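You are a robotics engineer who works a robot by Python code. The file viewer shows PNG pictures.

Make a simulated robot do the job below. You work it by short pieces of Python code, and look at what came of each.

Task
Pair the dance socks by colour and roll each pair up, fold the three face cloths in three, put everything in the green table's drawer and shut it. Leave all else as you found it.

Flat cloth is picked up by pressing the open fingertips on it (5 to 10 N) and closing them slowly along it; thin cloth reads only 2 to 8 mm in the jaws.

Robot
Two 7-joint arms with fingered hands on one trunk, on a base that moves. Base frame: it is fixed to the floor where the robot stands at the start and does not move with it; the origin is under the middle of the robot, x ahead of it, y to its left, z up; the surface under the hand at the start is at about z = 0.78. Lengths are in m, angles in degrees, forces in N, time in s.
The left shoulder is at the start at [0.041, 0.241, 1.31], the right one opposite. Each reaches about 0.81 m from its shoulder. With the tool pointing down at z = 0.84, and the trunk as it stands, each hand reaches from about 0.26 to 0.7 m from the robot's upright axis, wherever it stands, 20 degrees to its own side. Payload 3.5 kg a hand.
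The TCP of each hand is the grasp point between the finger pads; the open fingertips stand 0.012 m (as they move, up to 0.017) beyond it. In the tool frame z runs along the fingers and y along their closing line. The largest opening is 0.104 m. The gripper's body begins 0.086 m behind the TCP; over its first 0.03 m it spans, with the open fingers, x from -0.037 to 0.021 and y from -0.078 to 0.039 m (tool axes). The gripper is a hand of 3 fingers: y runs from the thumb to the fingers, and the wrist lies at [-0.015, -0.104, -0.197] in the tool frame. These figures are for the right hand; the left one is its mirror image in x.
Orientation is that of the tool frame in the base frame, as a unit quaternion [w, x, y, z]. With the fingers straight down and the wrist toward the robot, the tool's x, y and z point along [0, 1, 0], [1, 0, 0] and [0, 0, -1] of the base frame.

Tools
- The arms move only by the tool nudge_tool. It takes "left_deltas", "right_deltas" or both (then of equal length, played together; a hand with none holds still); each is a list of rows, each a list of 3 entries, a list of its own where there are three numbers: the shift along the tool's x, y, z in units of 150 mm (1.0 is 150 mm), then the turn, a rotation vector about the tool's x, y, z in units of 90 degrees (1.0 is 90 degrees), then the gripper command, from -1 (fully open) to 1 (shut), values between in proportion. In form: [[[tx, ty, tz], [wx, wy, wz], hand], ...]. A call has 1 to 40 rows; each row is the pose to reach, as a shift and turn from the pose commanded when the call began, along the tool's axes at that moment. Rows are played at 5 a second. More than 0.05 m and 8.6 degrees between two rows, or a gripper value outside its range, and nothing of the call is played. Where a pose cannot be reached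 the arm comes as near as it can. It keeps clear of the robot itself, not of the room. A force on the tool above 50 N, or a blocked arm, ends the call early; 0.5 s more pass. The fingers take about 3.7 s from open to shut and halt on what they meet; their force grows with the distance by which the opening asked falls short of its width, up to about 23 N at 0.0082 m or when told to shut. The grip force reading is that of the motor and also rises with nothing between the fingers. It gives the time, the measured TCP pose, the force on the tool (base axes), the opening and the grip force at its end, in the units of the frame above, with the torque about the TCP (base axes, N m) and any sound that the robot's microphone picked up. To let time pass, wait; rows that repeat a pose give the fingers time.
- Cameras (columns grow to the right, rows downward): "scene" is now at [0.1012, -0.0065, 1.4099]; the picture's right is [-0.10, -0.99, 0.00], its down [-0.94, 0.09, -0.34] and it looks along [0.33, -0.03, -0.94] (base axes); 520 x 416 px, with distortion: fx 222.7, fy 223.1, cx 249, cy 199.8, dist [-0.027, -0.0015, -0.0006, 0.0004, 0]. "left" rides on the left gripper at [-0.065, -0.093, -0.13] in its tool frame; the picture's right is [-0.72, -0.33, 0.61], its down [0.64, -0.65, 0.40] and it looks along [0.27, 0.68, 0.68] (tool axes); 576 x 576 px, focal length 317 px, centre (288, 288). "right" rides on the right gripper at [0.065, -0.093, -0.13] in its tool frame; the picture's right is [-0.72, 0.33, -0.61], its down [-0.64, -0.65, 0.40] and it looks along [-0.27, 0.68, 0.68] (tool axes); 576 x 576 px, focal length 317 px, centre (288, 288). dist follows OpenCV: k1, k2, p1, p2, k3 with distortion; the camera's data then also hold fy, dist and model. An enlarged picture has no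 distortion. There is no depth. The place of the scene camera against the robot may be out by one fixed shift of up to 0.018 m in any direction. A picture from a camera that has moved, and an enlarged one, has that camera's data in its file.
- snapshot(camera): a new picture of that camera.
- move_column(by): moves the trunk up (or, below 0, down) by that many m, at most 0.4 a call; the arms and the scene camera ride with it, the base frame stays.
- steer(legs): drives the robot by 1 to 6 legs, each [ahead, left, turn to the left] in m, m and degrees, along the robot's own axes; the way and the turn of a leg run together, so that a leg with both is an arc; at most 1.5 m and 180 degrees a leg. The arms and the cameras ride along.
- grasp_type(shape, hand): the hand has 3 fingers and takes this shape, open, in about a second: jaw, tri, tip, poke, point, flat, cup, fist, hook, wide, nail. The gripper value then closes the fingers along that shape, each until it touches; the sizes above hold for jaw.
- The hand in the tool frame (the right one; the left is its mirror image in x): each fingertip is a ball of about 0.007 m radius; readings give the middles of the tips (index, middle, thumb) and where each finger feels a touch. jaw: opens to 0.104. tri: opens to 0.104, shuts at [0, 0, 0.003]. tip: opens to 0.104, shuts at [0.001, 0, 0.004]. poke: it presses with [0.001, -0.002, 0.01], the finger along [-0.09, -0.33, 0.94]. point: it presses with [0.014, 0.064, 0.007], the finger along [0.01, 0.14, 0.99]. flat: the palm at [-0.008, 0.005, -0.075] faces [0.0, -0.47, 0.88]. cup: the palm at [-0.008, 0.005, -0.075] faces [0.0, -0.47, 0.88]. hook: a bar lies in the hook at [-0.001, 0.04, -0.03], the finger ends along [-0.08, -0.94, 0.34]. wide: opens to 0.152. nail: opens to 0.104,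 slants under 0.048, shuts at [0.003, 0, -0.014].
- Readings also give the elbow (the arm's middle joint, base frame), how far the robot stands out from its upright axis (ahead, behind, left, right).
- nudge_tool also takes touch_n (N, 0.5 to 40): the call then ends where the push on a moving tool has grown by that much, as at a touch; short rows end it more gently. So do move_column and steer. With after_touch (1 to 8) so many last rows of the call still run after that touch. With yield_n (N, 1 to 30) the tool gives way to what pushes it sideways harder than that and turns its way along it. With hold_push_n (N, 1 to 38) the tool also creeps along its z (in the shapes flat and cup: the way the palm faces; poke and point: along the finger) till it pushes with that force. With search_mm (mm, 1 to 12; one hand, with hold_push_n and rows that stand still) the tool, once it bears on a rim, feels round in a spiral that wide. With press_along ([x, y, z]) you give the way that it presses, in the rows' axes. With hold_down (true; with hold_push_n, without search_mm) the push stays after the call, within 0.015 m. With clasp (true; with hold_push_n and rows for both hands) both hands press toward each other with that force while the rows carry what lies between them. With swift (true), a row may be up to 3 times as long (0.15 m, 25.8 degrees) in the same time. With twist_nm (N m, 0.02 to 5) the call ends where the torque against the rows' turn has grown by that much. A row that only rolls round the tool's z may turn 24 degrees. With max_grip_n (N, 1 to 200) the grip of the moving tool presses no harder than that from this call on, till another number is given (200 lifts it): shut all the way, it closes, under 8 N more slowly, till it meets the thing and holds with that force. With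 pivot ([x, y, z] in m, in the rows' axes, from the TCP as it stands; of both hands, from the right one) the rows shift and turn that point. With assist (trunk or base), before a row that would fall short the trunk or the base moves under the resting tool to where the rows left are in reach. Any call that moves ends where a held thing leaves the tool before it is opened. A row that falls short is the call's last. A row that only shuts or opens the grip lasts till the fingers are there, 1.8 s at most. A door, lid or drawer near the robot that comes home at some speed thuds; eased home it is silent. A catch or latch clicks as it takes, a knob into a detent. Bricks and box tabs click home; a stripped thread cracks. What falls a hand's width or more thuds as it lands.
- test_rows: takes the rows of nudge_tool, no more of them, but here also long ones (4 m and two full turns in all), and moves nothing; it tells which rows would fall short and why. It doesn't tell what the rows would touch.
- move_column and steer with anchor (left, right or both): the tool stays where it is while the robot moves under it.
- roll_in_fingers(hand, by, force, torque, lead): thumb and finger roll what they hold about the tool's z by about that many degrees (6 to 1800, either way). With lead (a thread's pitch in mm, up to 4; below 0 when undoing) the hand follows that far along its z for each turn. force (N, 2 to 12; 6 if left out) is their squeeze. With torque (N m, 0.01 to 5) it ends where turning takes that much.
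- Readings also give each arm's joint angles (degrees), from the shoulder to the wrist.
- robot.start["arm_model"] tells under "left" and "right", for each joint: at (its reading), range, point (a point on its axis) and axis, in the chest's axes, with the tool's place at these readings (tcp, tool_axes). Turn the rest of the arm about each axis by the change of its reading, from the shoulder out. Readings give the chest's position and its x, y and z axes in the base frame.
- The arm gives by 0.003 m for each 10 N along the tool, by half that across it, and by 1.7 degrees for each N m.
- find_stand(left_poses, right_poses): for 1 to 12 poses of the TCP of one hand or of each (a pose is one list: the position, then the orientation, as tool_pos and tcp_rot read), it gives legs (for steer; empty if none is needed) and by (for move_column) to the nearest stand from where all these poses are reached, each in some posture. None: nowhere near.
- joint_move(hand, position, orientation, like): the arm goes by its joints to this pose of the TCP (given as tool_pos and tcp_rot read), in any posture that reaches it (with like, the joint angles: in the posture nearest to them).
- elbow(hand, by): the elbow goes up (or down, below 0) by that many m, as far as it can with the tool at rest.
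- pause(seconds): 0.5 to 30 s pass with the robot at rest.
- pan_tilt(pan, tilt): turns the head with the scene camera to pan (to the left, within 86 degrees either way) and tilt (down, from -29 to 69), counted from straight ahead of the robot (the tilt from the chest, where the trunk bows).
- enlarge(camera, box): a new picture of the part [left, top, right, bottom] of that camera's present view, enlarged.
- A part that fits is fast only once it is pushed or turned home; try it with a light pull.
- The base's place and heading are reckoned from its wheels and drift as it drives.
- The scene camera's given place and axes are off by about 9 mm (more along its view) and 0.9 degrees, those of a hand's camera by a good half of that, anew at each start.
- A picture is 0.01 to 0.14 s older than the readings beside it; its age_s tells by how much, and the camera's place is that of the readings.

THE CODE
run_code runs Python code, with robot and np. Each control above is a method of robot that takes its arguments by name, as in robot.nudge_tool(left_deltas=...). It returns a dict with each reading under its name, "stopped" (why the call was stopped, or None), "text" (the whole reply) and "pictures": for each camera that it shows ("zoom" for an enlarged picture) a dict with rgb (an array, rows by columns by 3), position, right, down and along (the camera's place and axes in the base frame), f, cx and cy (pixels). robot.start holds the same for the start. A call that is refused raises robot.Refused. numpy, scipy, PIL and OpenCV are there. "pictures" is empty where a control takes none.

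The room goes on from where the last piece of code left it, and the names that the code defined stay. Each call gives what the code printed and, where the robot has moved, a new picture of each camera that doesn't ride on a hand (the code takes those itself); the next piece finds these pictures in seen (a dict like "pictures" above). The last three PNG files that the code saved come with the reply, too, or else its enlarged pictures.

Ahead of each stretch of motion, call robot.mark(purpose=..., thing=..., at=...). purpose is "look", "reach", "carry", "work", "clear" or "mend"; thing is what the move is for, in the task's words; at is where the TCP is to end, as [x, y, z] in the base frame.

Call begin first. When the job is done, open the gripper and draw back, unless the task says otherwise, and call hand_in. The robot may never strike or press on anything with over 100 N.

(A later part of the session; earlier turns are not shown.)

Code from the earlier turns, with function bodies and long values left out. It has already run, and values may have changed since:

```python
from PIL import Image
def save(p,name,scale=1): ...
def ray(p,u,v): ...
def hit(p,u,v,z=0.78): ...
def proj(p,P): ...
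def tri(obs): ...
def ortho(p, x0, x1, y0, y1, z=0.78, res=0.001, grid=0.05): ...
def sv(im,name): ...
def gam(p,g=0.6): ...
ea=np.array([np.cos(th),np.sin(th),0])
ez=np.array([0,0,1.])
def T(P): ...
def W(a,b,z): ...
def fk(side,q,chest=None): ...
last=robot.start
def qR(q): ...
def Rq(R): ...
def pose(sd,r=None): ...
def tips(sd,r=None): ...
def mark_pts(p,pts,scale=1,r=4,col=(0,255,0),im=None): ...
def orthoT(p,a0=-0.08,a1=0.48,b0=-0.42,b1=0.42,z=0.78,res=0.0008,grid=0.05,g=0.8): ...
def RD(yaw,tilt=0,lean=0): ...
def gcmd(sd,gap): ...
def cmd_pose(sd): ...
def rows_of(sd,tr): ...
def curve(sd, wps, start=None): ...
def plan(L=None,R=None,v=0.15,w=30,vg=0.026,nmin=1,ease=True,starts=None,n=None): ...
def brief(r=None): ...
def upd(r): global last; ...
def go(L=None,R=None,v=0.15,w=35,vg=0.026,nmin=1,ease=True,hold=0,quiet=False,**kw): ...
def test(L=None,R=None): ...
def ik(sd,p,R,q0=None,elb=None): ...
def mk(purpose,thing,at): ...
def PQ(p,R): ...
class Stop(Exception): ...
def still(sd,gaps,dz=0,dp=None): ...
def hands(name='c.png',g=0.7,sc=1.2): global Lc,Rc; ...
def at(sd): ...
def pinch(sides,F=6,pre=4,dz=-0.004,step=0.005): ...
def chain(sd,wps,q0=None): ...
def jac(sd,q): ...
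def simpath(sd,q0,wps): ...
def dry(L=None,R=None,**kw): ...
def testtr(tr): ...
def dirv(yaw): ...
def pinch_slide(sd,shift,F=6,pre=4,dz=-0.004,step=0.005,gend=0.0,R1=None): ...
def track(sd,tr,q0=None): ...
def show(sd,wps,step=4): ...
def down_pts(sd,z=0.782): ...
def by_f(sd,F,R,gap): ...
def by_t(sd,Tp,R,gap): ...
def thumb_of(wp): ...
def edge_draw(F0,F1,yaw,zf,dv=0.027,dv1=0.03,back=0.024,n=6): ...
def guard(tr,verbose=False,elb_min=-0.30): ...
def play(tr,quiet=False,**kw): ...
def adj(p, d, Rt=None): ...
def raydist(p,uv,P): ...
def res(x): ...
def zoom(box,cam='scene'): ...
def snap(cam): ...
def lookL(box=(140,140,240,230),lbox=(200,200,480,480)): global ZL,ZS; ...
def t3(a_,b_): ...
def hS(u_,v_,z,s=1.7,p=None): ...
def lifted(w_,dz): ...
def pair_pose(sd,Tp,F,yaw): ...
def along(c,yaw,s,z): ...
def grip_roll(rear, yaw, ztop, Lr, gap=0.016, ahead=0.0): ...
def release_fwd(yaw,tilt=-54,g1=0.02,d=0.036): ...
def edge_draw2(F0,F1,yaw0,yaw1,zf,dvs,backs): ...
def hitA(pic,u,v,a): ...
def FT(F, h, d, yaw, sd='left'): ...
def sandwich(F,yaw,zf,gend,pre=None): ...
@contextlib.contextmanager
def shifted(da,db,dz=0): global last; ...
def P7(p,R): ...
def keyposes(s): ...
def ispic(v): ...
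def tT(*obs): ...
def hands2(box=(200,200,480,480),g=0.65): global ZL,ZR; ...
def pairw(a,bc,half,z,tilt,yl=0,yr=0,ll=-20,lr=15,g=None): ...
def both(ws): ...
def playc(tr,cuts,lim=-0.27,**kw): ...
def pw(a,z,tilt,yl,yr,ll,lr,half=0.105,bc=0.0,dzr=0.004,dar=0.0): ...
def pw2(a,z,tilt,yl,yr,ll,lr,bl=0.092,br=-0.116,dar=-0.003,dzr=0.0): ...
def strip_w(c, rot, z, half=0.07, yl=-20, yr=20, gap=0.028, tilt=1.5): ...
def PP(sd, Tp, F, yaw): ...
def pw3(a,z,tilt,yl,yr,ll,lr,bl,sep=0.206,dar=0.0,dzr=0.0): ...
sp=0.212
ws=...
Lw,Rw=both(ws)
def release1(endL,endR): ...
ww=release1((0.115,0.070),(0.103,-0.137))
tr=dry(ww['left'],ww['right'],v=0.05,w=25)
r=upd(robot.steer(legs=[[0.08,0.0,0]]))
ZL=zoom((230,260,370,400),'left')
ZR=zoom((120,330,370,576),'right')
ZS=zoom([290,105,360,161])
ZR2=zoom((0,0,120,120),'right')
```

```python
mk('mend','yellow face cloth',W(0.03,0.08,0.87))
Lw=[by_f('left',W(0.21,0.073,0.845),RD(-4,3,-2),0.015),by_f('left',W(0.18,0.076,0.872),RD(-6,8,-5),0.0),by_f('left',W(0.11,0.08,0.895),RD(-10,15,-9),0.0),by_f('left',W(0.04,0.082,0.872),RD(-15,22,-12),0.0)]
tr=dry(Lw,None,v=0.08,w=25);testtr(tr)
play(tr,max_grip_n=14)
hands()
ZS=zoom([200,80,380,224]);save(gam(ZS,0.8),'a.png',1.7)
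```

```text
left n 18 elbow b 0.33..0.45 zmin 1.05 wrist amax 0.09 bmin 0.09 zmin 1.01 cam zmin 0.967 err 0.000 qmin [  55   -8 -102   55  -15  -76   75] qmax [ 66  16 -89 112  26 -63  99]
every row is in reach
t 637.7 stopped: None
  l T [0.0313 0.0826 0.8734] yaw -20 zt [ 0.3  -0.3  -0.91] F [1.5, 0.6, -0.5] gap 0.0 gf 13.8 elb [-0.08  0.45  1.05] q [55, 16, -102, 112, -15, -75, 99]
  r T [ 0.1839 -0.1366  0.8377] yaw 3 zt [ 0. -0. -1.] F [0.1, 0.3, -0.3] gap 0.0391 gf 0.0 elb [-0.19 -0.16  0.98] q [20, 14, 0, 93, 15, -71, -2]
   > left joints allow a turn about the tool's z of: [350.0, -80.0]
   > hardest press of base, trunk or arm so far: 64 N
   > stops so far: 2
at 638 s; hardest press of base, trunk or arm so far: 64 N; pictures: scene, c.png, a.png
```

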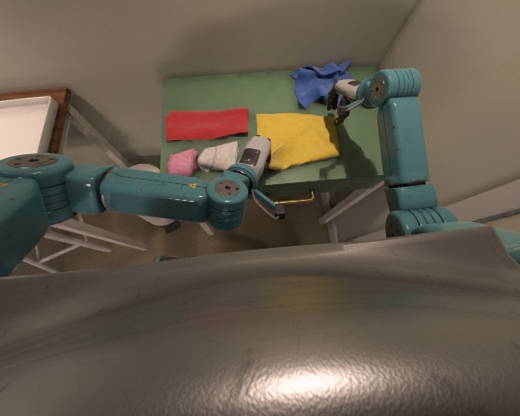

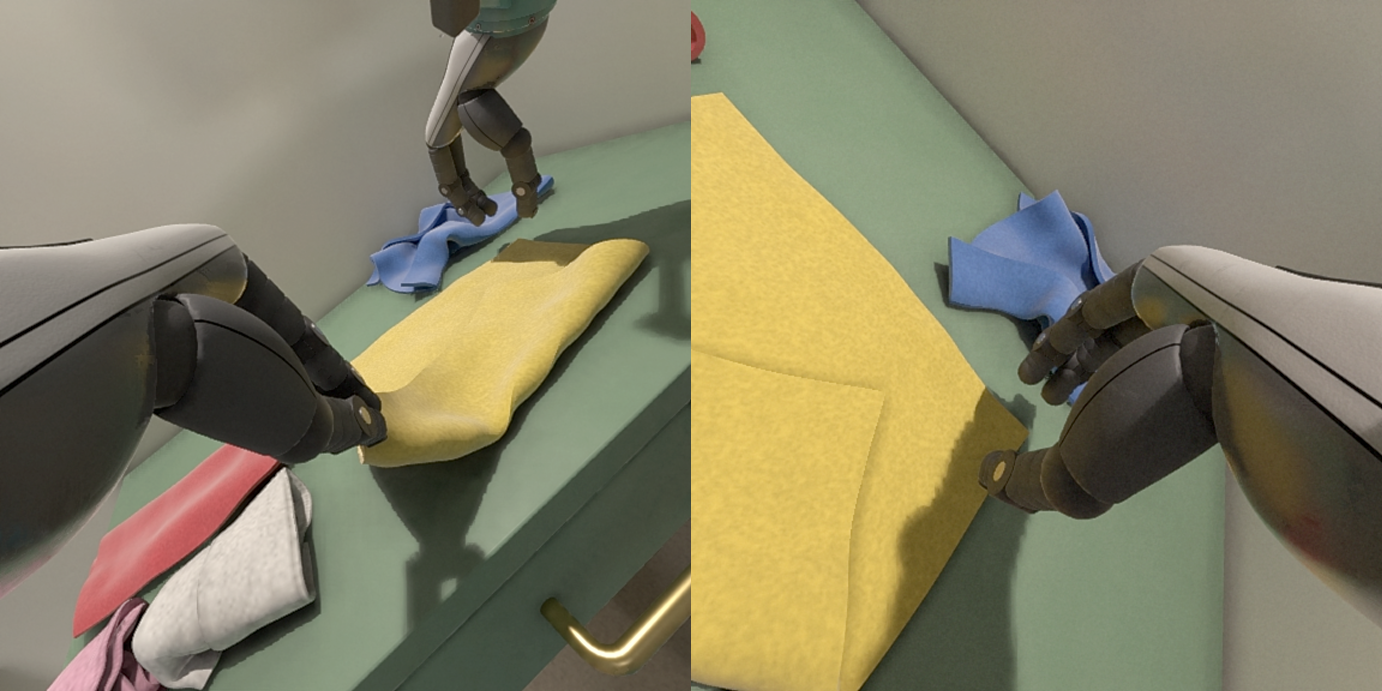

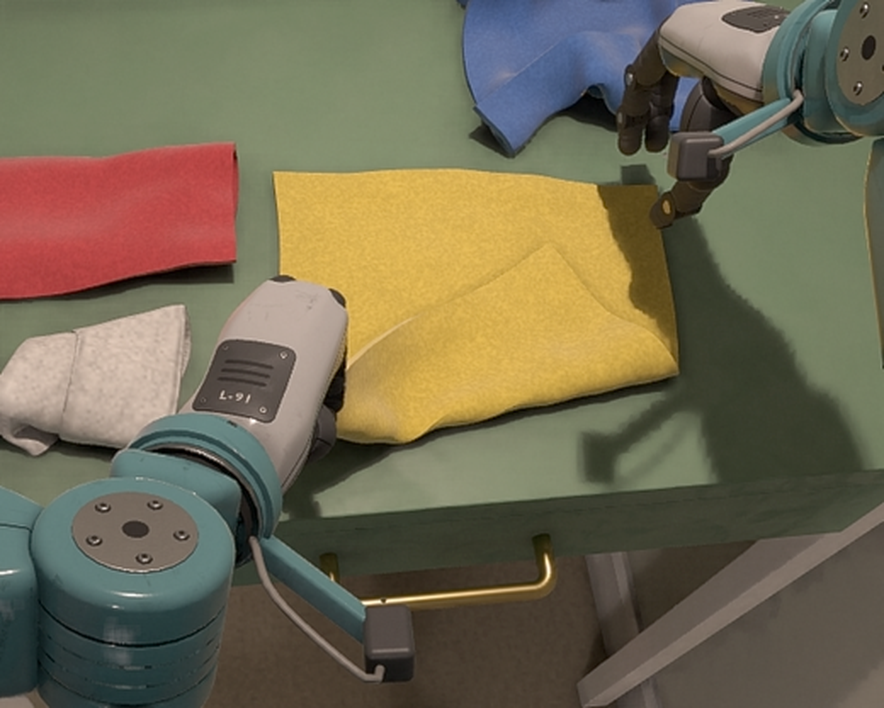

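```python
Lw=[(W(0.065,0.083,0.865),RD(-10,10,-10),None),(W(0.102,0.083,0.835),RD(-5,0,-7),None),by_t('left',W(0.108,0.083,0.806),RD(-3,-3,-4),0.0),by_t('left',W(0.108,0.083,0.7935),RD(-3,-3,-4),0.0)]
Lw=[(p,R,None) for p,R,g in Lw]
tr=dry(Lw,None,v=[0.08,0.08,0.06,0.025],w=25)
play(tr,quiet=True)
Tp=W(0.108,0.083,0.7932)
go(L=[by_t('left',Tp,RD(-3,6,-4),0.018),by_t('left',Tp,RD(-3,14,-4),0.038)],v=0.04,w=20)
hands2((170,170,530,530),g=0.8)
ZS=zoom([200,80,380,224]);sv(orthoT(ZS,a0=-0.05,a1=0.30,b0=-0.27,b1=0.23,z=0.786,res=0.0005),'a.png')
```

```text
left n 12 elbow b 0.37..0.45 zmin 1.05 wrist amax 0.02 bmin 0.12 zmin 1.00 cam zmin 0.935 err 0.000 qmin [  56    1 -101   74  -11  -76   85] qmax [ 60  16 -91 111  22 -68  98]
t 642.5 stopped: None
  l T [0.1329 0.0818 0.8036] yaw -4 zt [ 0.23 -0.08 -0.97] F [-0.3, 1.6, 5.8] gap 0.0426 gf 0.0 elb [-0.07  0.38  1.06] q [56, 2, -97, 77, 0, -69, 98]
  r T [ 0.1836 -0.1366  0.8379] yaw 3 zt [ 0. -0. -1.] F [0.1, 0.2, -0.8] gap 0.0391 gf 0.1 elb [-0.19 -0.16  0.98] q [20, 14, 0, 93, 15, -71, -2]
   > left joints allow a turn about the tool's z of: [130.0, -50.0]
   > hardest press of base, trunk or arm so far: 64 N
   > stops so far: 2
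at 642 s; hardest press of base, trunk or arm so far: 64 N; pictures: scene, c.png, a.png
```

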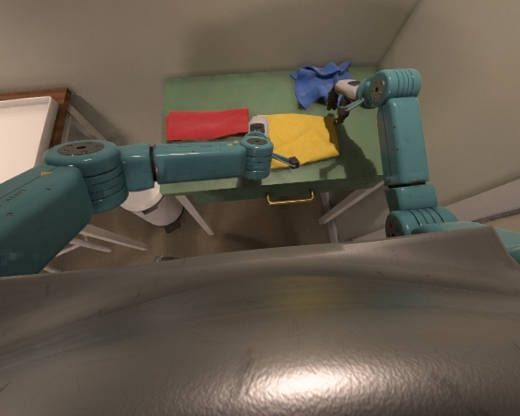

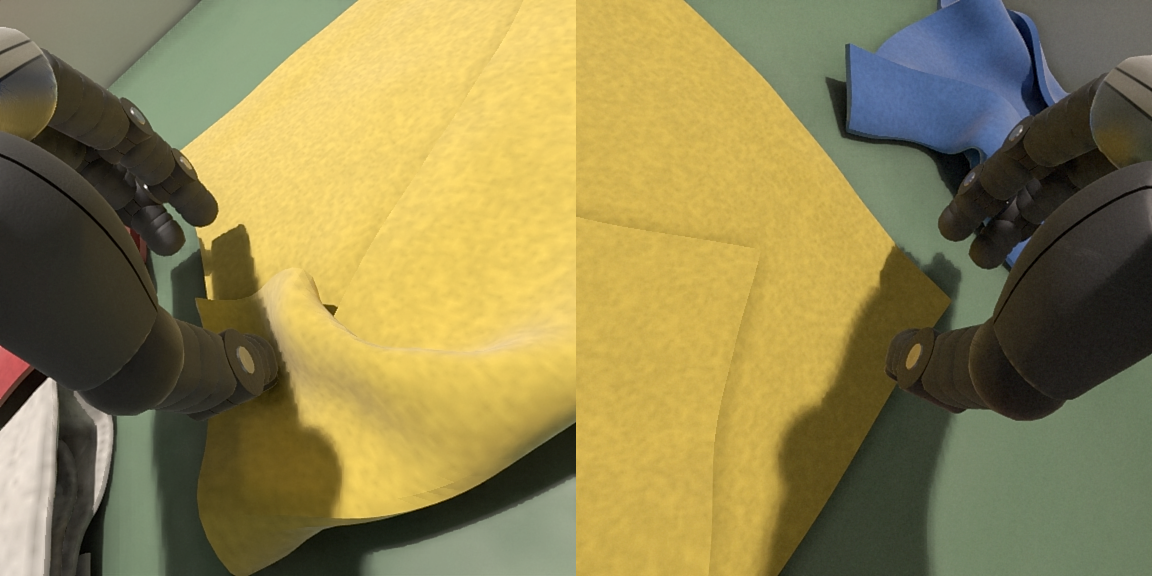

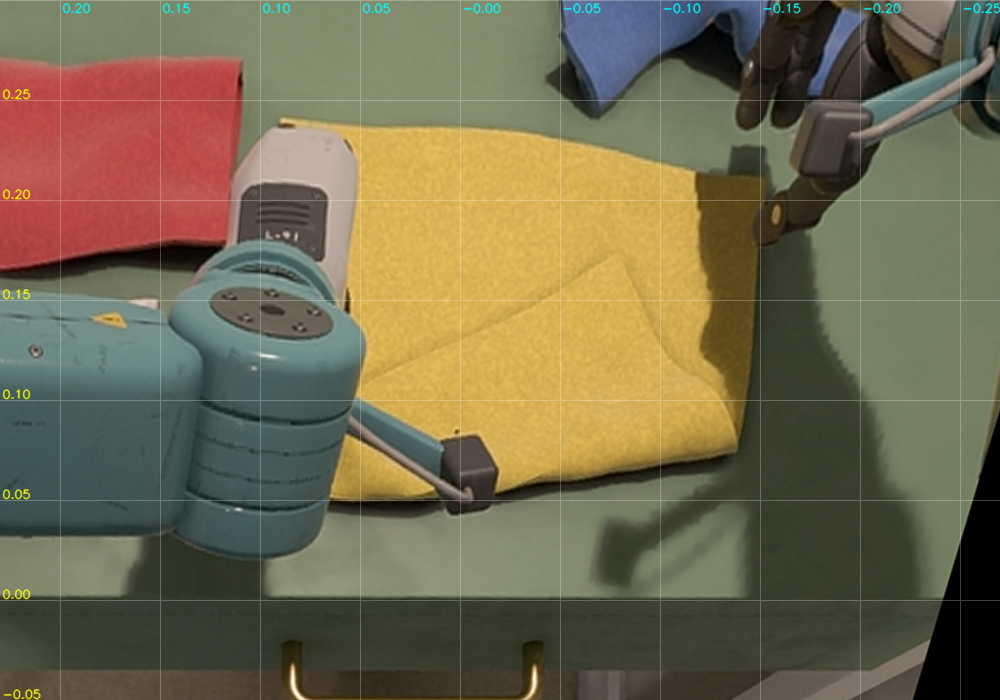

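```python
mk('mend','yellow face cloth',W(0.192,0.069,0.793))
pl,_=pose('left')
Lw=[(pl+0.022*ez+0.004*ea,RD(-4,8,-2),0.039),(W(0.195,0.071,0.822),RD(-6,2),0.039),(W(0.204,0.069,0.797),RD(-6,1.5),0.039)]
Rw=[(W(0.183,-0.136,0.836),RD(2,0.5),0.039),(W(0.179,-0.133,0.82),RD(-2,1.5),0.039),(W(0.177,-0.132,0.797),RD(-3,1.5),0.039)]
tr=dry(Lw,Rw,v=[0.06,0.09,0.05]);testtr(tr)
play(tr,quiet=True,max_grip_n=200)
tr={sd:pinch_slide(sd,-0.014*ea,pre=3,step=0.005) for sd in('left','right')}
for sd in tr: tr[sd].append(tr[sd][-1])
play(tr,hold_push_n=6)
hands2((200,200,480,480),g=0.8)
```

```text
left n 9 elbow b 0.30..0.38 zmin 1.06 wrist amax 0.10 bmin 0.10 zmin 0.98 cam zmin 0.921 err 0.000 qmin [ 57 -13 -97  42   2 -72  72] qmax [ 64   2 -91  79  24 -52  96]
right n 9 elbow b -0.16..-0.14 zmin 0.96 wrist amax 0.08 bmin -0.16 zmin 0.99 cam zmin 0.925 err 0.000 qmin [ 17  11   0  90   8 -71  -1] qmax [ 20  14   0  94  15 -63   4]
every row is in reach
t 647.8 stopped: None
  l T [0.1913 0.0706 0.7929] yaw -6 zt [ 0.04 -0.   -1.  ] F [1.0, 0.1, 7.4] gap 0.0059 gf 23.2 elb [-0.06  0.32  1.09] q [61, -10, -92, 47, 21, -55, 75]
  r T [ 0.1644 -0.1301  0.7932] yaw -3 zt [ 0.03 -0.   -1.  ] F [1.3, 1.6, 7.1] gap 0.0065 gf 23.0 elb [-0.22 -0.15  0.96] q [14, 14, -3, 92, 9, -62, 8]
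   > left_mean force: [1.58, -0.53, 7.63]
   > right_mean force: [2.02, 1.49, 7.45]
   > left joints allow a turn about the tool's z of: [40.0, -20.0]
   > right joints allow a turn about the tool's z of: [60.0, -110.0]
   > hardest press of base, trunk or arm so far: 64 N
   > stops so far: 2
at 648 s; hardest press of base, trunk or arm so far: 64 N; pictures: scene, c.png
```

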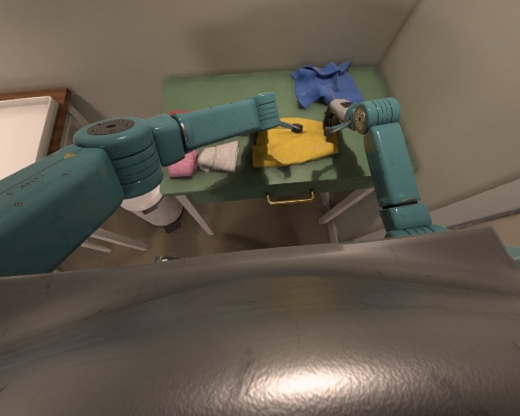

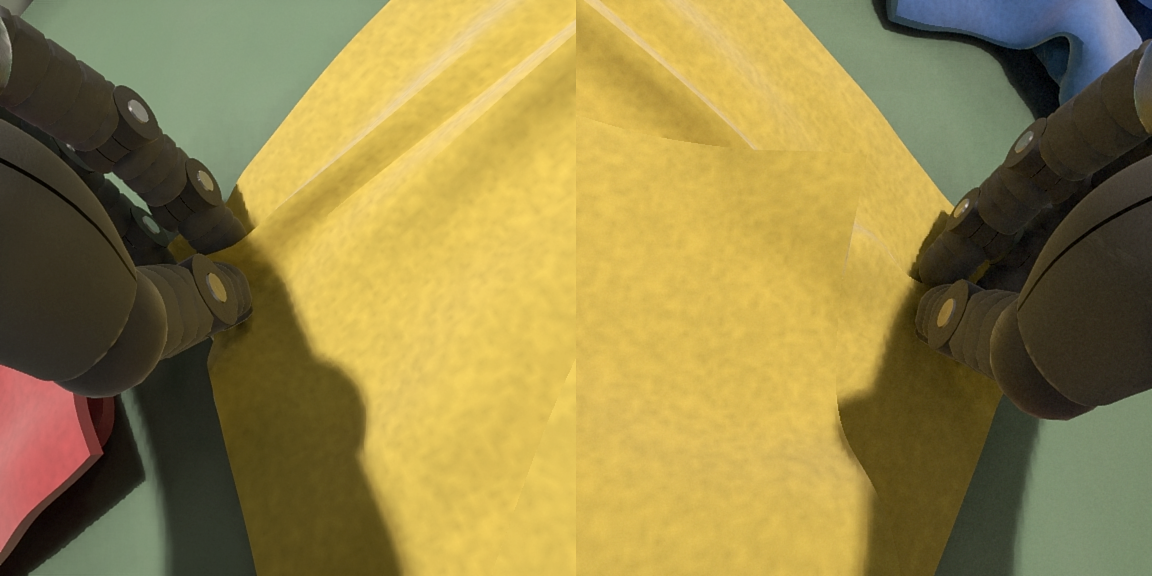

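```python
sp=0.203
ws=[pw3(0.191,0.81,2,-6,-3,0,0,0.0705,0.201,-0.026),pw3(0.19,0.87,5,-5,0,-3,2,0.072,0.202,-0.015),pw3(0.20,0.98,9,-5,2,-7,5,0.072,sp,-0.003),pw3(0.225,1.052,12,-5,3,-9,7,0.072,sp,0.0),pw3(0.238,1.054,12,-5,3,-9,7,0.072,sp,0.0)]
Lw,Rw=both(ws)
tr=dry(Lw,Rw,v=[0.025,0.08,0.13,0.11,0.05]);testtr(tr)
playc(tr,[])
hands()
ZS=zoom([170,0,420,200]);save(gam(ZS,0.7),'a.png',1.7)
```

```text
left n 18 elbow b 0.31..0.39 zmin 1.09 wrist amax 0.10 bmin 0.10 zmin 0.98 cam zmin 0.917 err 0.000 qmin [ 61 -11 -92  47  21 -76  73] qmax [ 82   4 -77  84  31 -55  79]
right n 18 elbow b -0.19..-0.15 zmin 0.96 wrist amax 0.10 bmin -0.18 zmin 0.99 cam zmin 0.918 err 0.000 qmin [ 14  14  -3  92   9 -89   6] qmax [ 41  20   2 109  27 -62   8]
every row is in reach
elbow -0.189 [41, 20, 0, 102, 27, -88, 6]
t 652.2 stopped: None
  l T [0.2394 0.0707 1.0519] yaw -7 zt [ 0.18 -0.17 -0.97] F [0.0, 0.2, -0.3] gap 0.0036 gf 23.0 elb [-0.01  0.38  1.18] q [82, 2, -77, 78, 32, -73, 72]
  r T [ 0.2392 -0.133   1.051 ] yaw 4 zt [ 0.19  0.13 -0.97] F [-0.4, 0.9, -0.7] gap 0.0006 gf 22.8 elb [-0.11 -0.19  1.04] q [41, 20, 0, 102, 27, -88, 6]
   > left joints allow a turn about the tool's z of: [90.0, -60.0]
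   > right joints allow a turn about the tool's z of: [150.0, -110.0]
   > hardest press of base, trunk or arm so far: 64 N
   > stops so far: 2
at 653 s; hardest press of base, trunk or arm so far: 64 N; pictures: scene, c.png, a.png
```

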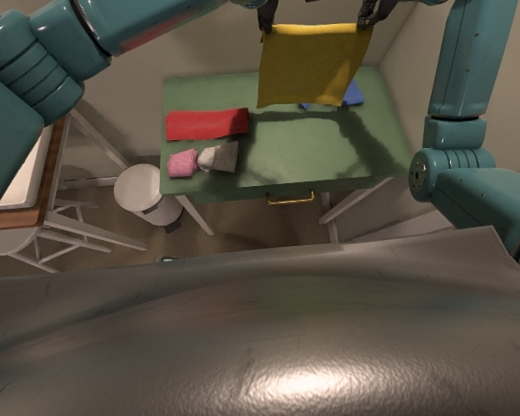

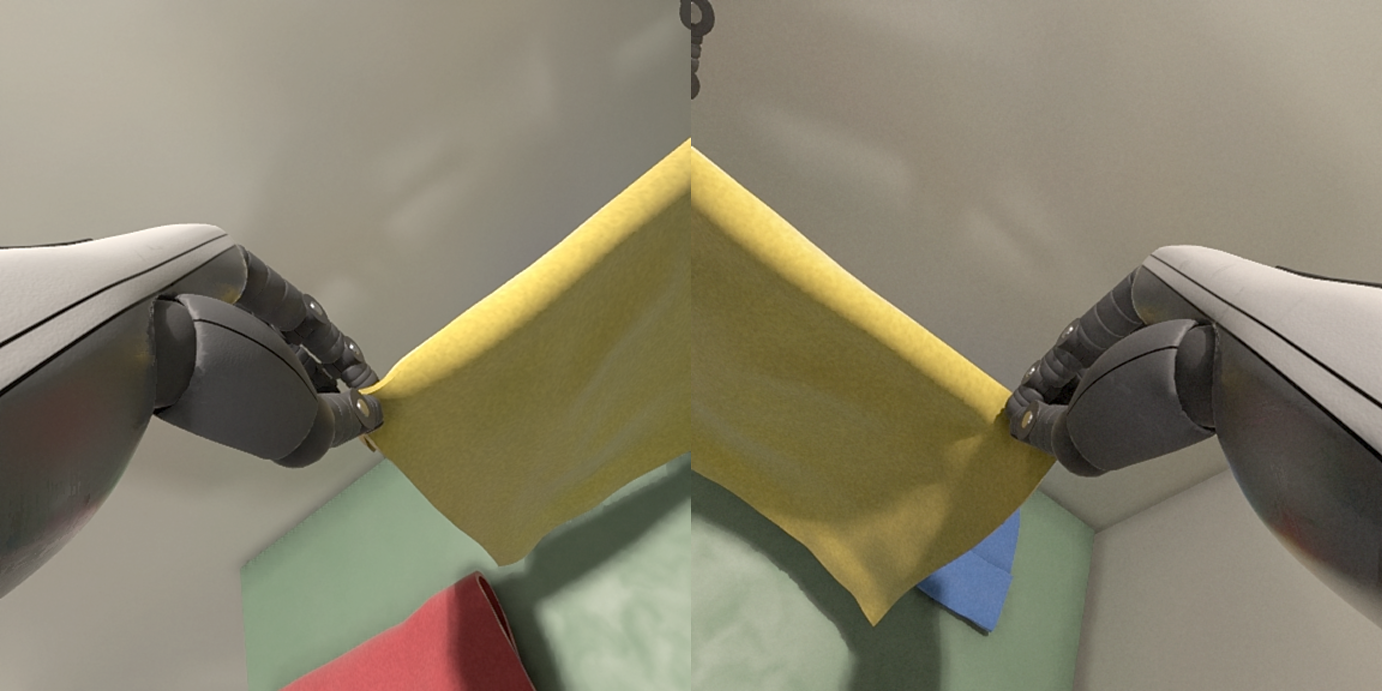

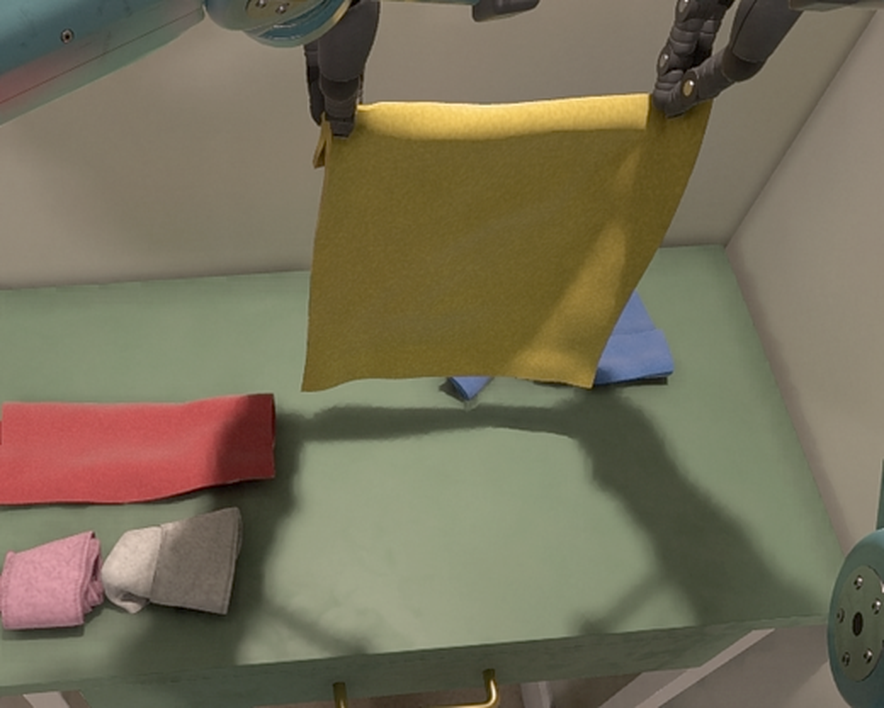

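```python
PL=snap('left');PR=snap('right')
tT((PL,500/1.2,565/1.2),(ZS,303/1.7,390/1.7))
tT((PR,183/1.2,626/1.2),(ZS,593/1.7,387/1.7))
hands2((230,270,390,430),g=0.8)
Z2=zoom([245,0,385,112]);save(gam(Z2,0.7),'a.png',1.7)
```

```text
[0.2423 0.0837 0.8171] [0.0014 0.0014]
[ 0.2062 -0.1592  0.8339] [0.002 0.002]
at 656 s; hardest press of base, trunk or arm so far: 64 N; pictures: c.png, a.png
```

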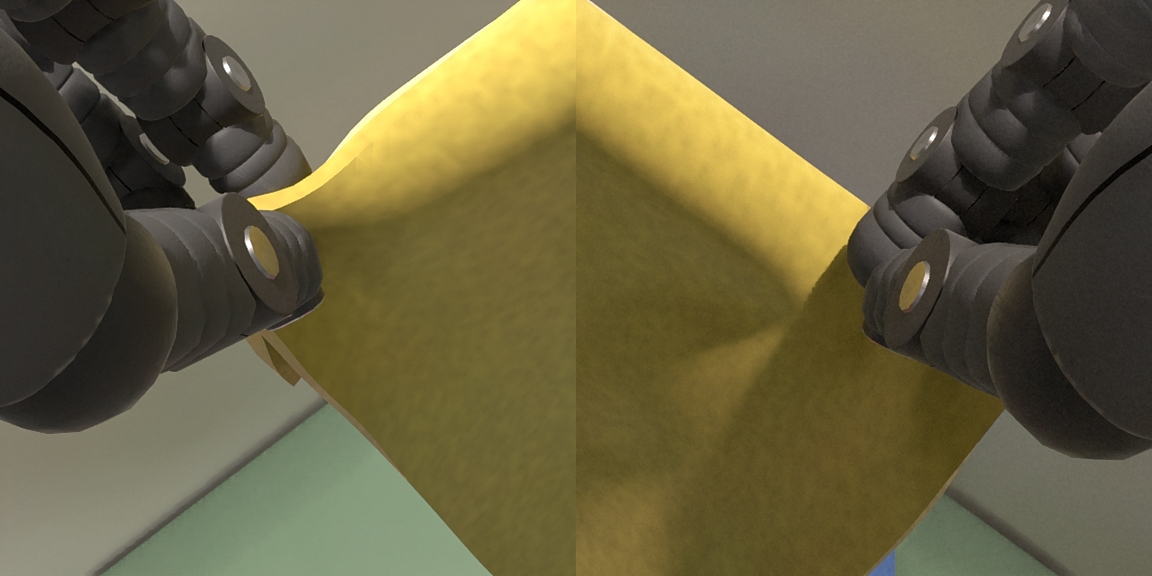

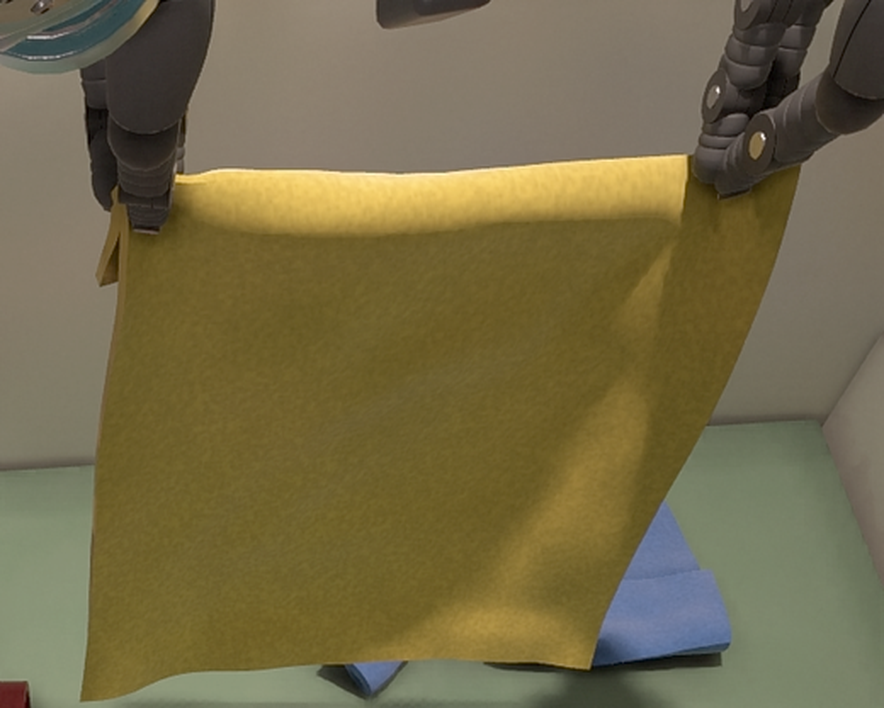

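```python
ws=[pw3(0.245,1.035,12,-5,3,-8,6,0.072,sp,0.0,-0.005),pw3(0.228,1.010,13,-6,3,-8,6,0.072,sp,0.0,-0.009),pw3(0.185,0.994,14,-7,4,-8,6,0.072,sp,0.0,-0.009),pw3(0.14,0.966,15,-8,4,-7,5,0.072,sp,0.0,-0.007)]
Lw,Rw=both(ws)
tr=dry(Lw,Rw,v=[0.06,0.08,0.10,0.10]);testtr(tr)
playc(tr,[])
hands()
ZS=zoom([200,30,410,198]);save(gam(ZS,0.7),'a.png',1.7)
```

```text
left n 10 elbow b 0.38..0.41 zmin 1.12 wrist amax 0.11 bmin 0.13 zmin 1.13 cam zmin 1.074 err 0.000 qmin [ 70   2 -87  76  14 -81  72] qmax [ 81   8 -77 100  32 -71  87]
right n 10 elbow b -0.19..-0.18 zmin 0.97 wrist amax 0.10 bmin -0.18 zmin 1.12 cam zmin 1.065 err 0.000 qmin [ 10  20   0 101  25 -87   4] qmax [ 41  20   7 123  27 -76   6]
every row is in reach
elbow -0.188 [10, 19, 7, 122, 26, -76, 4]
t 658.3 stopped: None
  l T [0.1401 0.0713 0.9652] yaw -10 zt [ 0.24 -0.16 -0.96] F [1.0, 0.5, 0.1] gap 0.0036 gf 22.9 elb [-0.03  0.41  1.12] q [70, 8, -87, 100, 14, -81, 87]
  r T [ 0.1403 -0.1308  0.9588] yaw 5 zt [ 0.25  0.11 -0.96] F [0.3, 0.8, -0.5] gap 0.0006 gf 23.0 elb [-0.24 -0.19  0.97] q [10, 19, 7, 122, 26, -76, 4]
   > left joints allow a turn about the tool's z of: [70.0, -90.0]
   > right joints allow a turn about the tool's z of: [70.0, -210.0]
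   > hardest press of base, trunk or arm so far: 64 N
   > stops so far: 2
at 659 s; hardest press of base, trunk or arm so far: 64 N; pictures: scene, c.png, a.png
```

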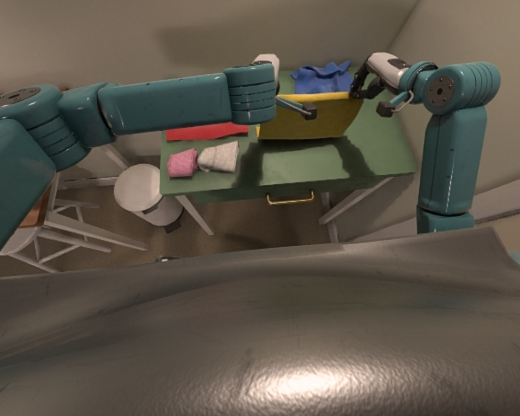

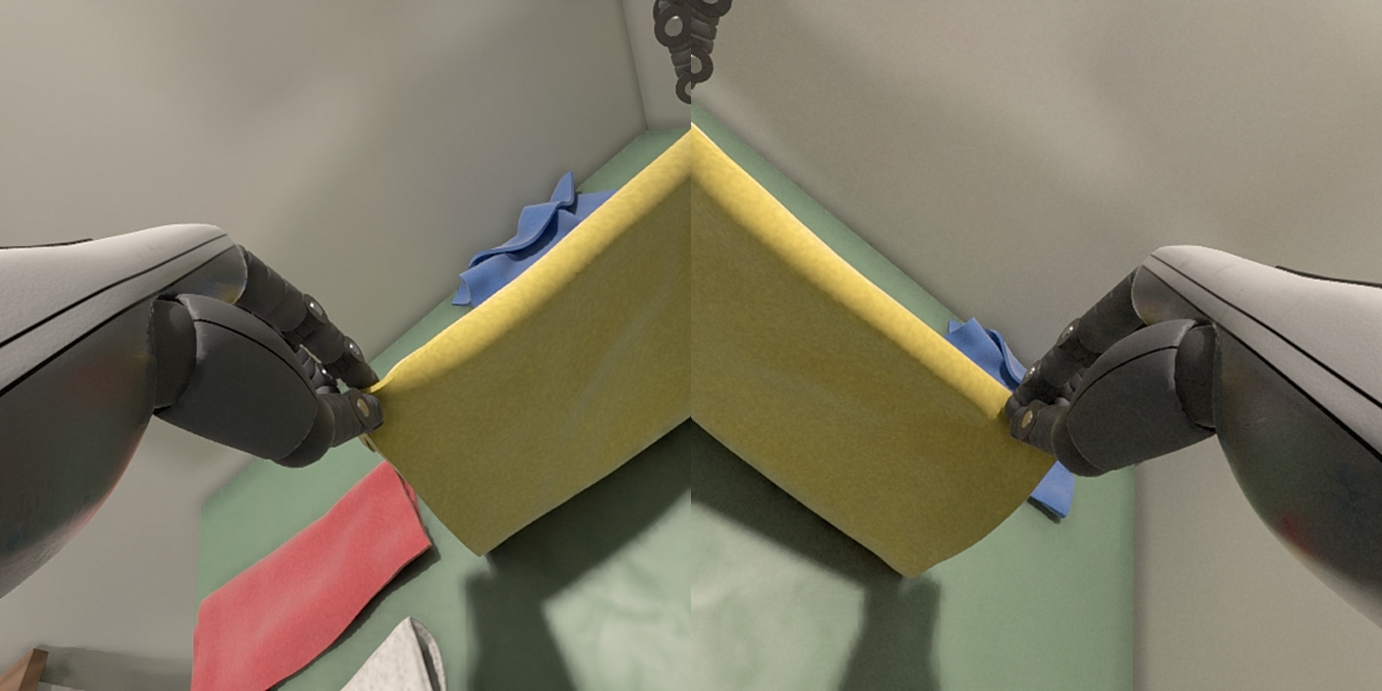

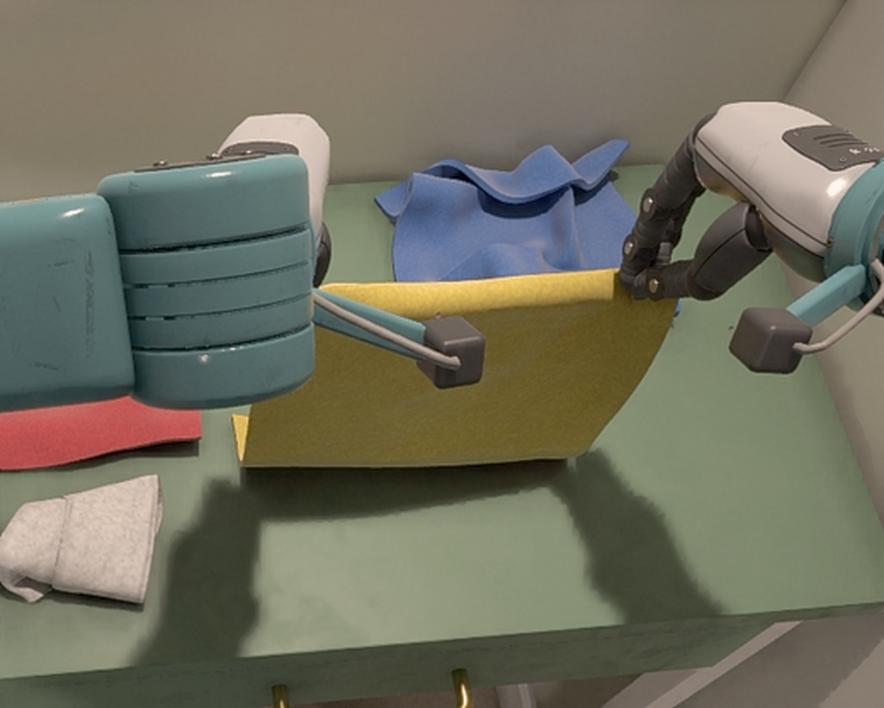

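```python
ws=[pw3(0.088,0.912,15,-9,5,-6,5,0.072,sp,0.0,-0.005),pw3(0.036,0.850,12,-9,5,-5,4,0.072,sp,0.0,-0.004)]
Lw,Rw=both(ws)
tr=dry(Lw,Rw,v=0.10);testtr(tr)
playc(tr,[])
hands()
ZS=zoom([200,80,380,224]);sv(orthoT(ZS,a0=-0.05,a1=0.30,b0=-0.27,b1=0.23,z=0.783,res=0.0005),'a.png')
```

```text
left n 9 elbow b 0.40..0.41 zmin 1.05 wrist amax -0.01 bmin 0.13 zmin 1.02 cam zmin 0.963 err 0.000 qmin [  56    6 -100  101   -1  -85   87] qmax [ 69   8 -88 104  13 -81  96]
right n 9 elbow b -0.19..-0.17 zmin 0.96 wrist amax -0.02 bmin -0.18 zmin 1.02 cam zmin 0.958 err 0.000 qmin [-17  15   8 123  26 -75  -4] qmax [  8  19  10 127  27 -56   3]
every row is in reach
elbow -0.171 [-17, 16, 10, 126, 26, -55, -4]
t 661.5 stopped: None
  l T [0.0363 0.0727 0.8502] yaw -10 zt [ 0.19 -0.12 -0.97] F [0.9, -0.2, 0.8] gap 0.0036 gf 23.5 elb [-0.07  0.4   1.05] q [56, 6, -100, 102, -1, -85, 96]
  r T [ 0.0358 -0.1306  0.8454] yaw 6 zt [ 0.21  0.09 -0.97] F [-0.1, 1.3, -0.6] gap 0.0006 gf 23.0 elb [-0.38 -0.17  0.97] q [-17, 16, 10, 126, 26, -55, -4]
   > left joints allow a turn about the tool's z of: [160.0, -60.0]
   > right joints allow a turn about the tool's z of: [20.0, -270.0]
   > hardest press of base, trunk or arm so far: 64 N
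   > stops so far: 2
at 662 s; hardest press of base, trunk or arm so far: 64 N; pictures: scene, c.png, a.png
```

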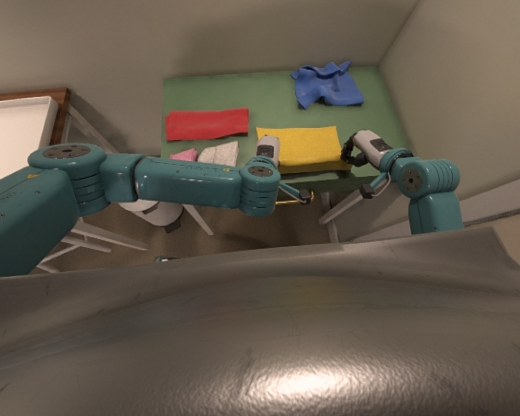

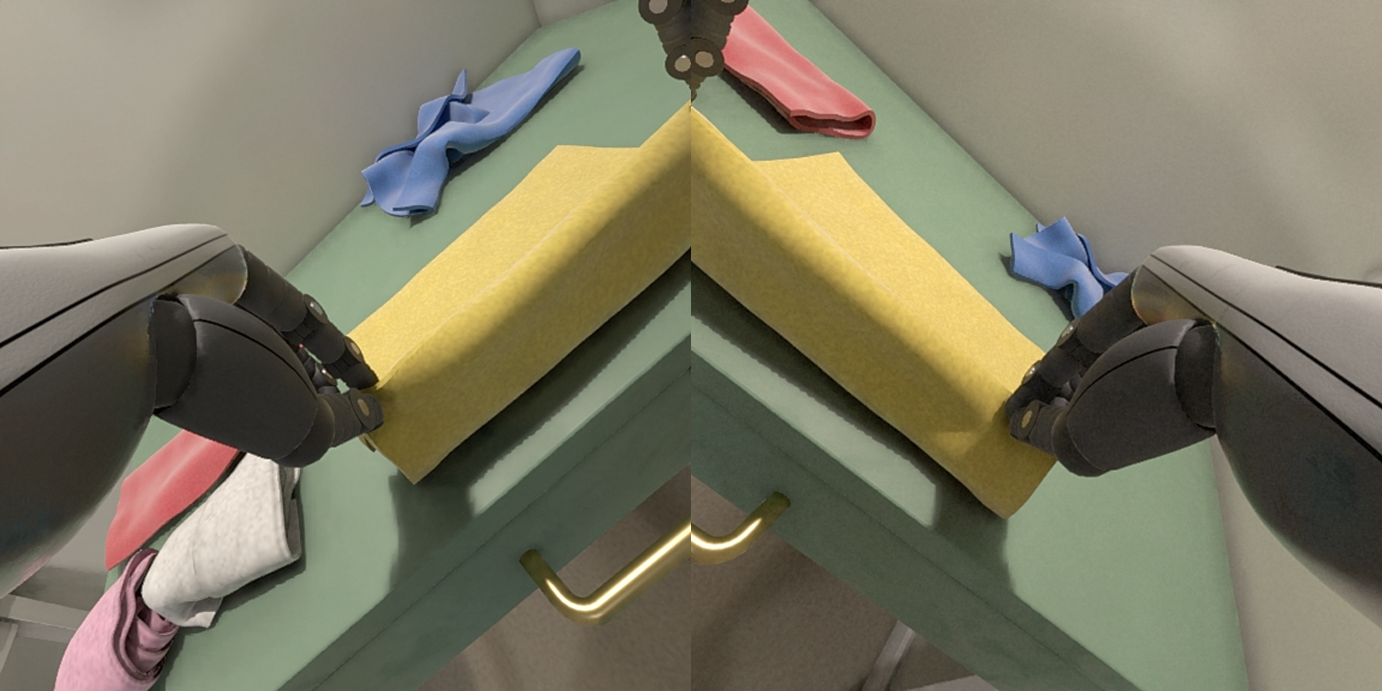

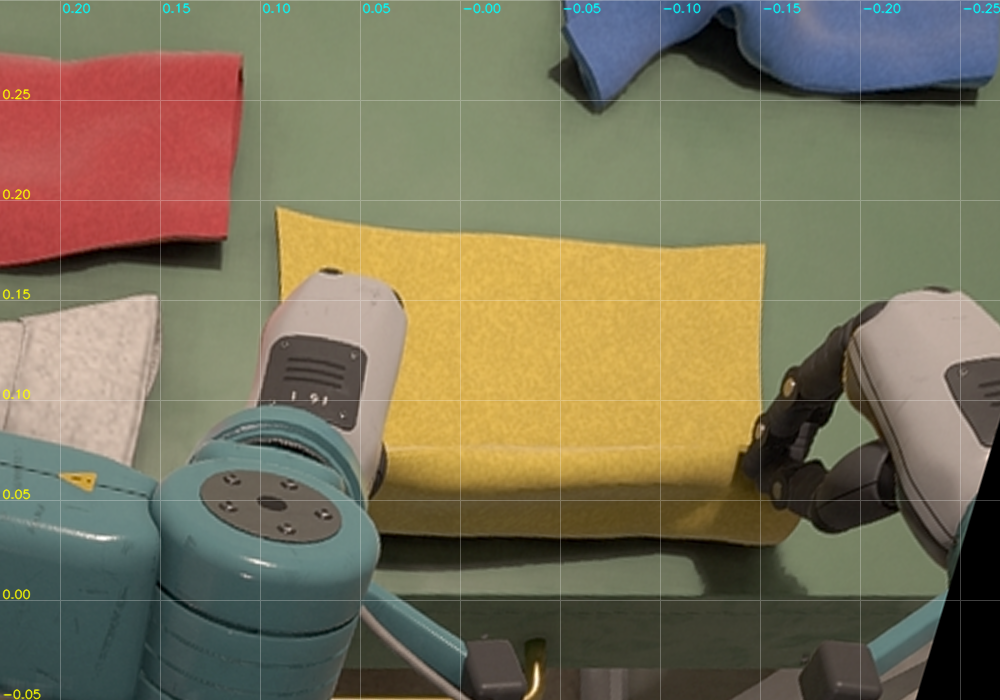

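```python
ws=[pw3(0.062,0.843,8,-6,3,-3,3,0.072,sp,-0.005,-0.003),pw3(0.076,0.826,5,-4,2,-1,1,0.072,sp,-0.008,-0.002),pw3(0.062,0.812,3,-4,2,0,0,0.072,sp,-0.008,0.0),pw3(0.052,0.802,1,-4,2,0,0,0.072,sp,-0.008,0.0)]
Lw,Rw=both(ws)
tr=dry(Lw,Rw,v=[0.07,0.05,0.04,0.035]);testtr(tr)
mk('work','yellow face cloth',W(0.052,0.072,0.802))
playc(tr,[])
hands2((130,130,576,576),g=0.8)
ZS=zoom([200,80,380,224]);sv(orthoT(ZS,a0=-0.05,a1=0.30,b0=-0.27,b1=0.23,z=0.786,res=0.0005),'a.png')
```

```text
left n 10 elbow b 0.37..0.40 zmin 1.05 wrist amax -0.04 bmin 0.09 zmin 1.00 cam zmin 0.930 err 0.000 qmin [ 55   0 -99  86   1 -85  92] qmax [ 57   6 -95 101  11 -82  96]
right n 10 elbow b -0.17..-0.15 zmin 0.96 wrist amax -0.05 bmin -0.17 zmin 1.00 cam zmin 0.930 err 0.000 qmin [-15  13   5 117  14 -66  -3] qmax [ -6  15   9 125  24 -57   0]
every row is in reach
elbow -0.156 [-8, 13, 4, 118, 14, -66, 1]
t 664.4 stopped: None
  l T [0.0527 0.0721 0.8023] yaw -4 zt [ 0.02 -0.   -1.  ] F [0.1, -1.2, 2.2] gap 0.0019 gf 23.1 elb [-0.08  0.37  1.05] q [54, 0, -96, 86, 11, -82, 91]
  r T [ 0.0446 -0.1308  0.8038] yaw 2 zt [ 0.02  0.   -1.  ] F [1.7, 1.9, 3.0] gap 0.0004 gf 22.7 elb [-0.34 -0.16  0.96] q [-8, 13, 4, 118, 14, -66, 1]
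   > left joints allow a turn about the tool's z of: [70.0, -40.0]
   > right joints allow a turn about the tool's z of: [20.0, -220.0]
   > hardest press of base, trunk or arm so far: 64 N
   > stops so far: 2
at 664 s; hardest press of base, trunk or arm so far: 64 N; pictures: scene, c.png, a.png
```

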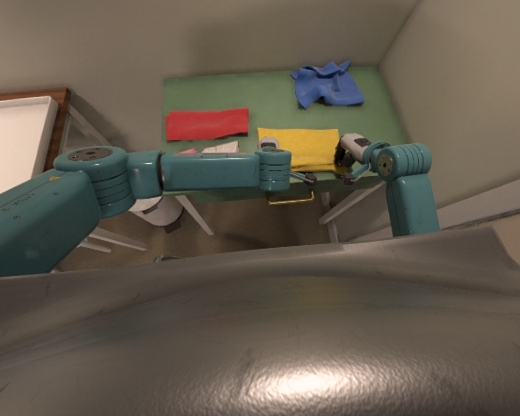

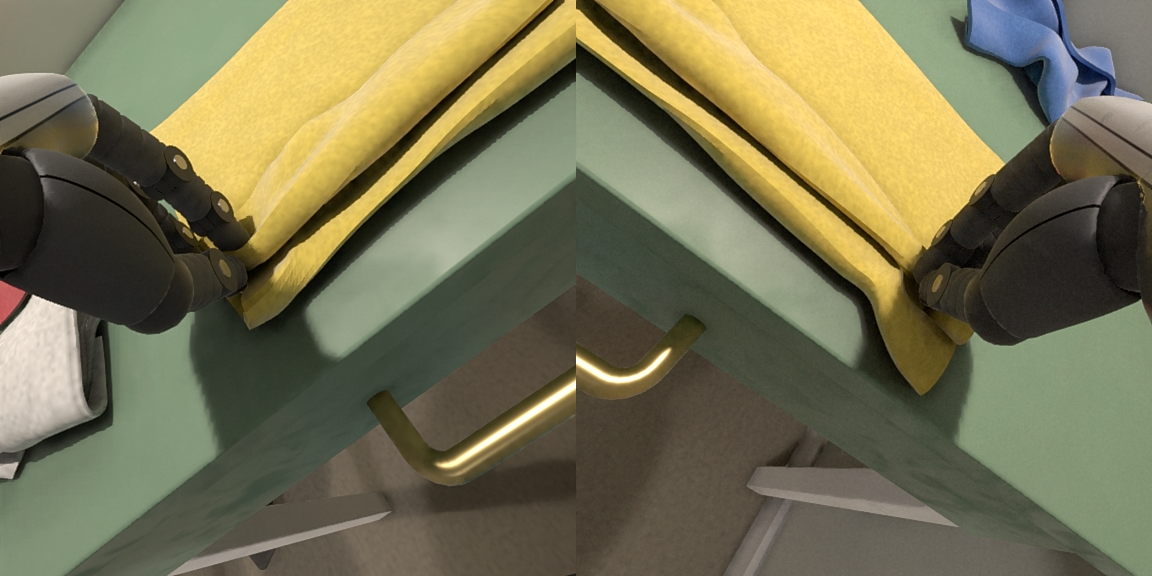

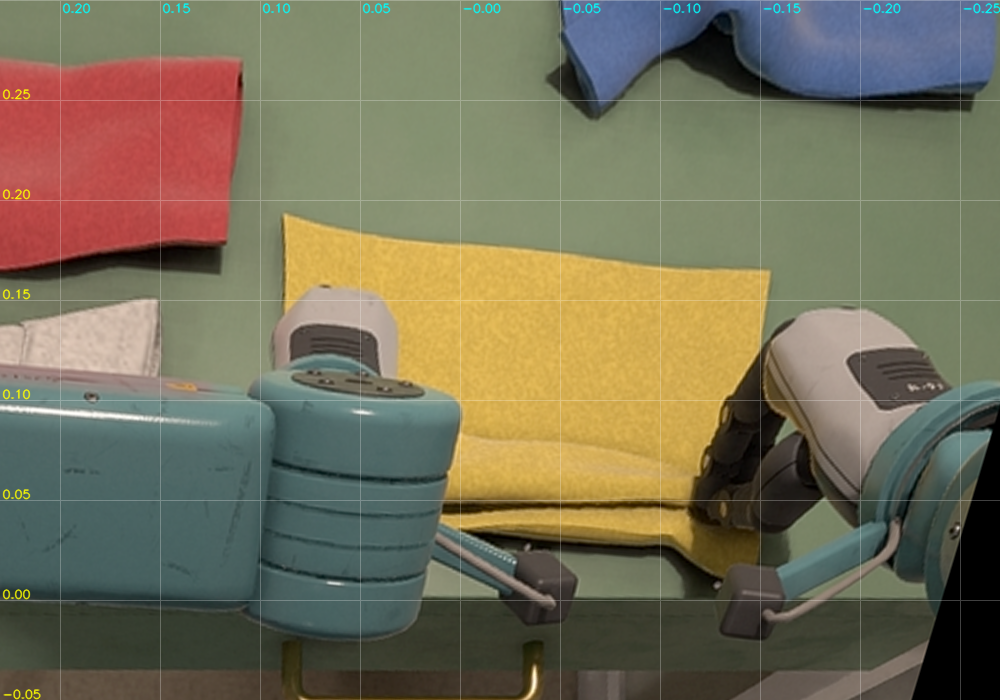

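```python
mk('mend','yellow face cloth',W(0.08,0.072,1.05))
ws=[pw3(0.055,0.83,3,-5,2,-1,0,0.072,sp,-0.006,-0.001),pw3(0.10,0.94,7,-8,3,-4,2,0.072,sp,-0.002,-0.004),pw3(0.125,1.045,8,-10,3,-6,3,0.072,sp,0.0,-0.007)]
Lw,Rw=both(ws)
tr=dry(Lw,Rw,v=[0.05,0.12,0.12]);testtr(tr)
o=track('right',tr['right']);print(np.array([np.r_[x[1],x[0]] for x in o])[::3].round(2).tolist())
with shifted(-0.095,0):
    for z_ in (1.04,1.0):
        for sd,w_ in zip(('left','right'),pw3(-0.012,z_,6,-10,3,-6,3,0.072,sp,0.0,-0.007)):
            q,e,ang,el,wr=ik(sd,w_[0],w_[1],o[-1][0] if sd=='right' else None);print(sd,q.round(),round(e,4),el.round(2))
```

```text
left n 14 elbow b 0.37..0.40 zmin 1.05 wrist amax 0.00 bmin 0.10 zmin 1.00 cam zmin 0.932 err 0.000 qmin [ 55   0 -96  86  10 -91  77] qmax [ 76   6 -76 103  30 -82  91]
right n 14 elbow b -0.19..-0.16 zmin 0.96 wrist amax -0.00 bmin -0.16 zmin 1.00 cam zmin 0.933 err 0.000 qmin [  -9   13    5  118   14 -103    1] qmax [ 26  20   7 128  26 -66   9]
every row is in reach
[[-0.34, -0.16, 0.96, -8.58, 13.16, 4.64, 118.08, 13.86, -65.93, 0.86], [-0.34, -0.16, 0.96, -7.63, 13.87, 5.47, 122.46, 14.83, -69.35, 1.49], [-0.29, -0.17, 0.96, 0.8, 16.04, 6.49, 126.11, 18.56, -79.03, 3.06], [-0.24, -0.18, 0.97, 11.84, 18.18, 6.93, 128.02, 22.18, -90.04, 5.4], [-0.18, -0.19, 0.99, 23.91, 19.93, 6.62, 128.23, 25.4, -101.17, 8.15]]
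left [ 74.   5. -76. 110.  30. -98.  81.] 0.0 [-0.11  0.4   1.14]
right [  21.   20.   10.  136.   28. -108.   10.] 0.0 [-0.29 -0.19  0.99]
left [ 71.   6. -80. 109.  26. -94.  82.] 0.0 [-0.12  0.4   1.13]
right [ 14.  19.   9. 134.  25. -99.   7.] 0.0 [-0.32 -0.19  0.97]
at 664 s; hardest press of base, trunk or arm so far: 64 N; pictures: scene
```

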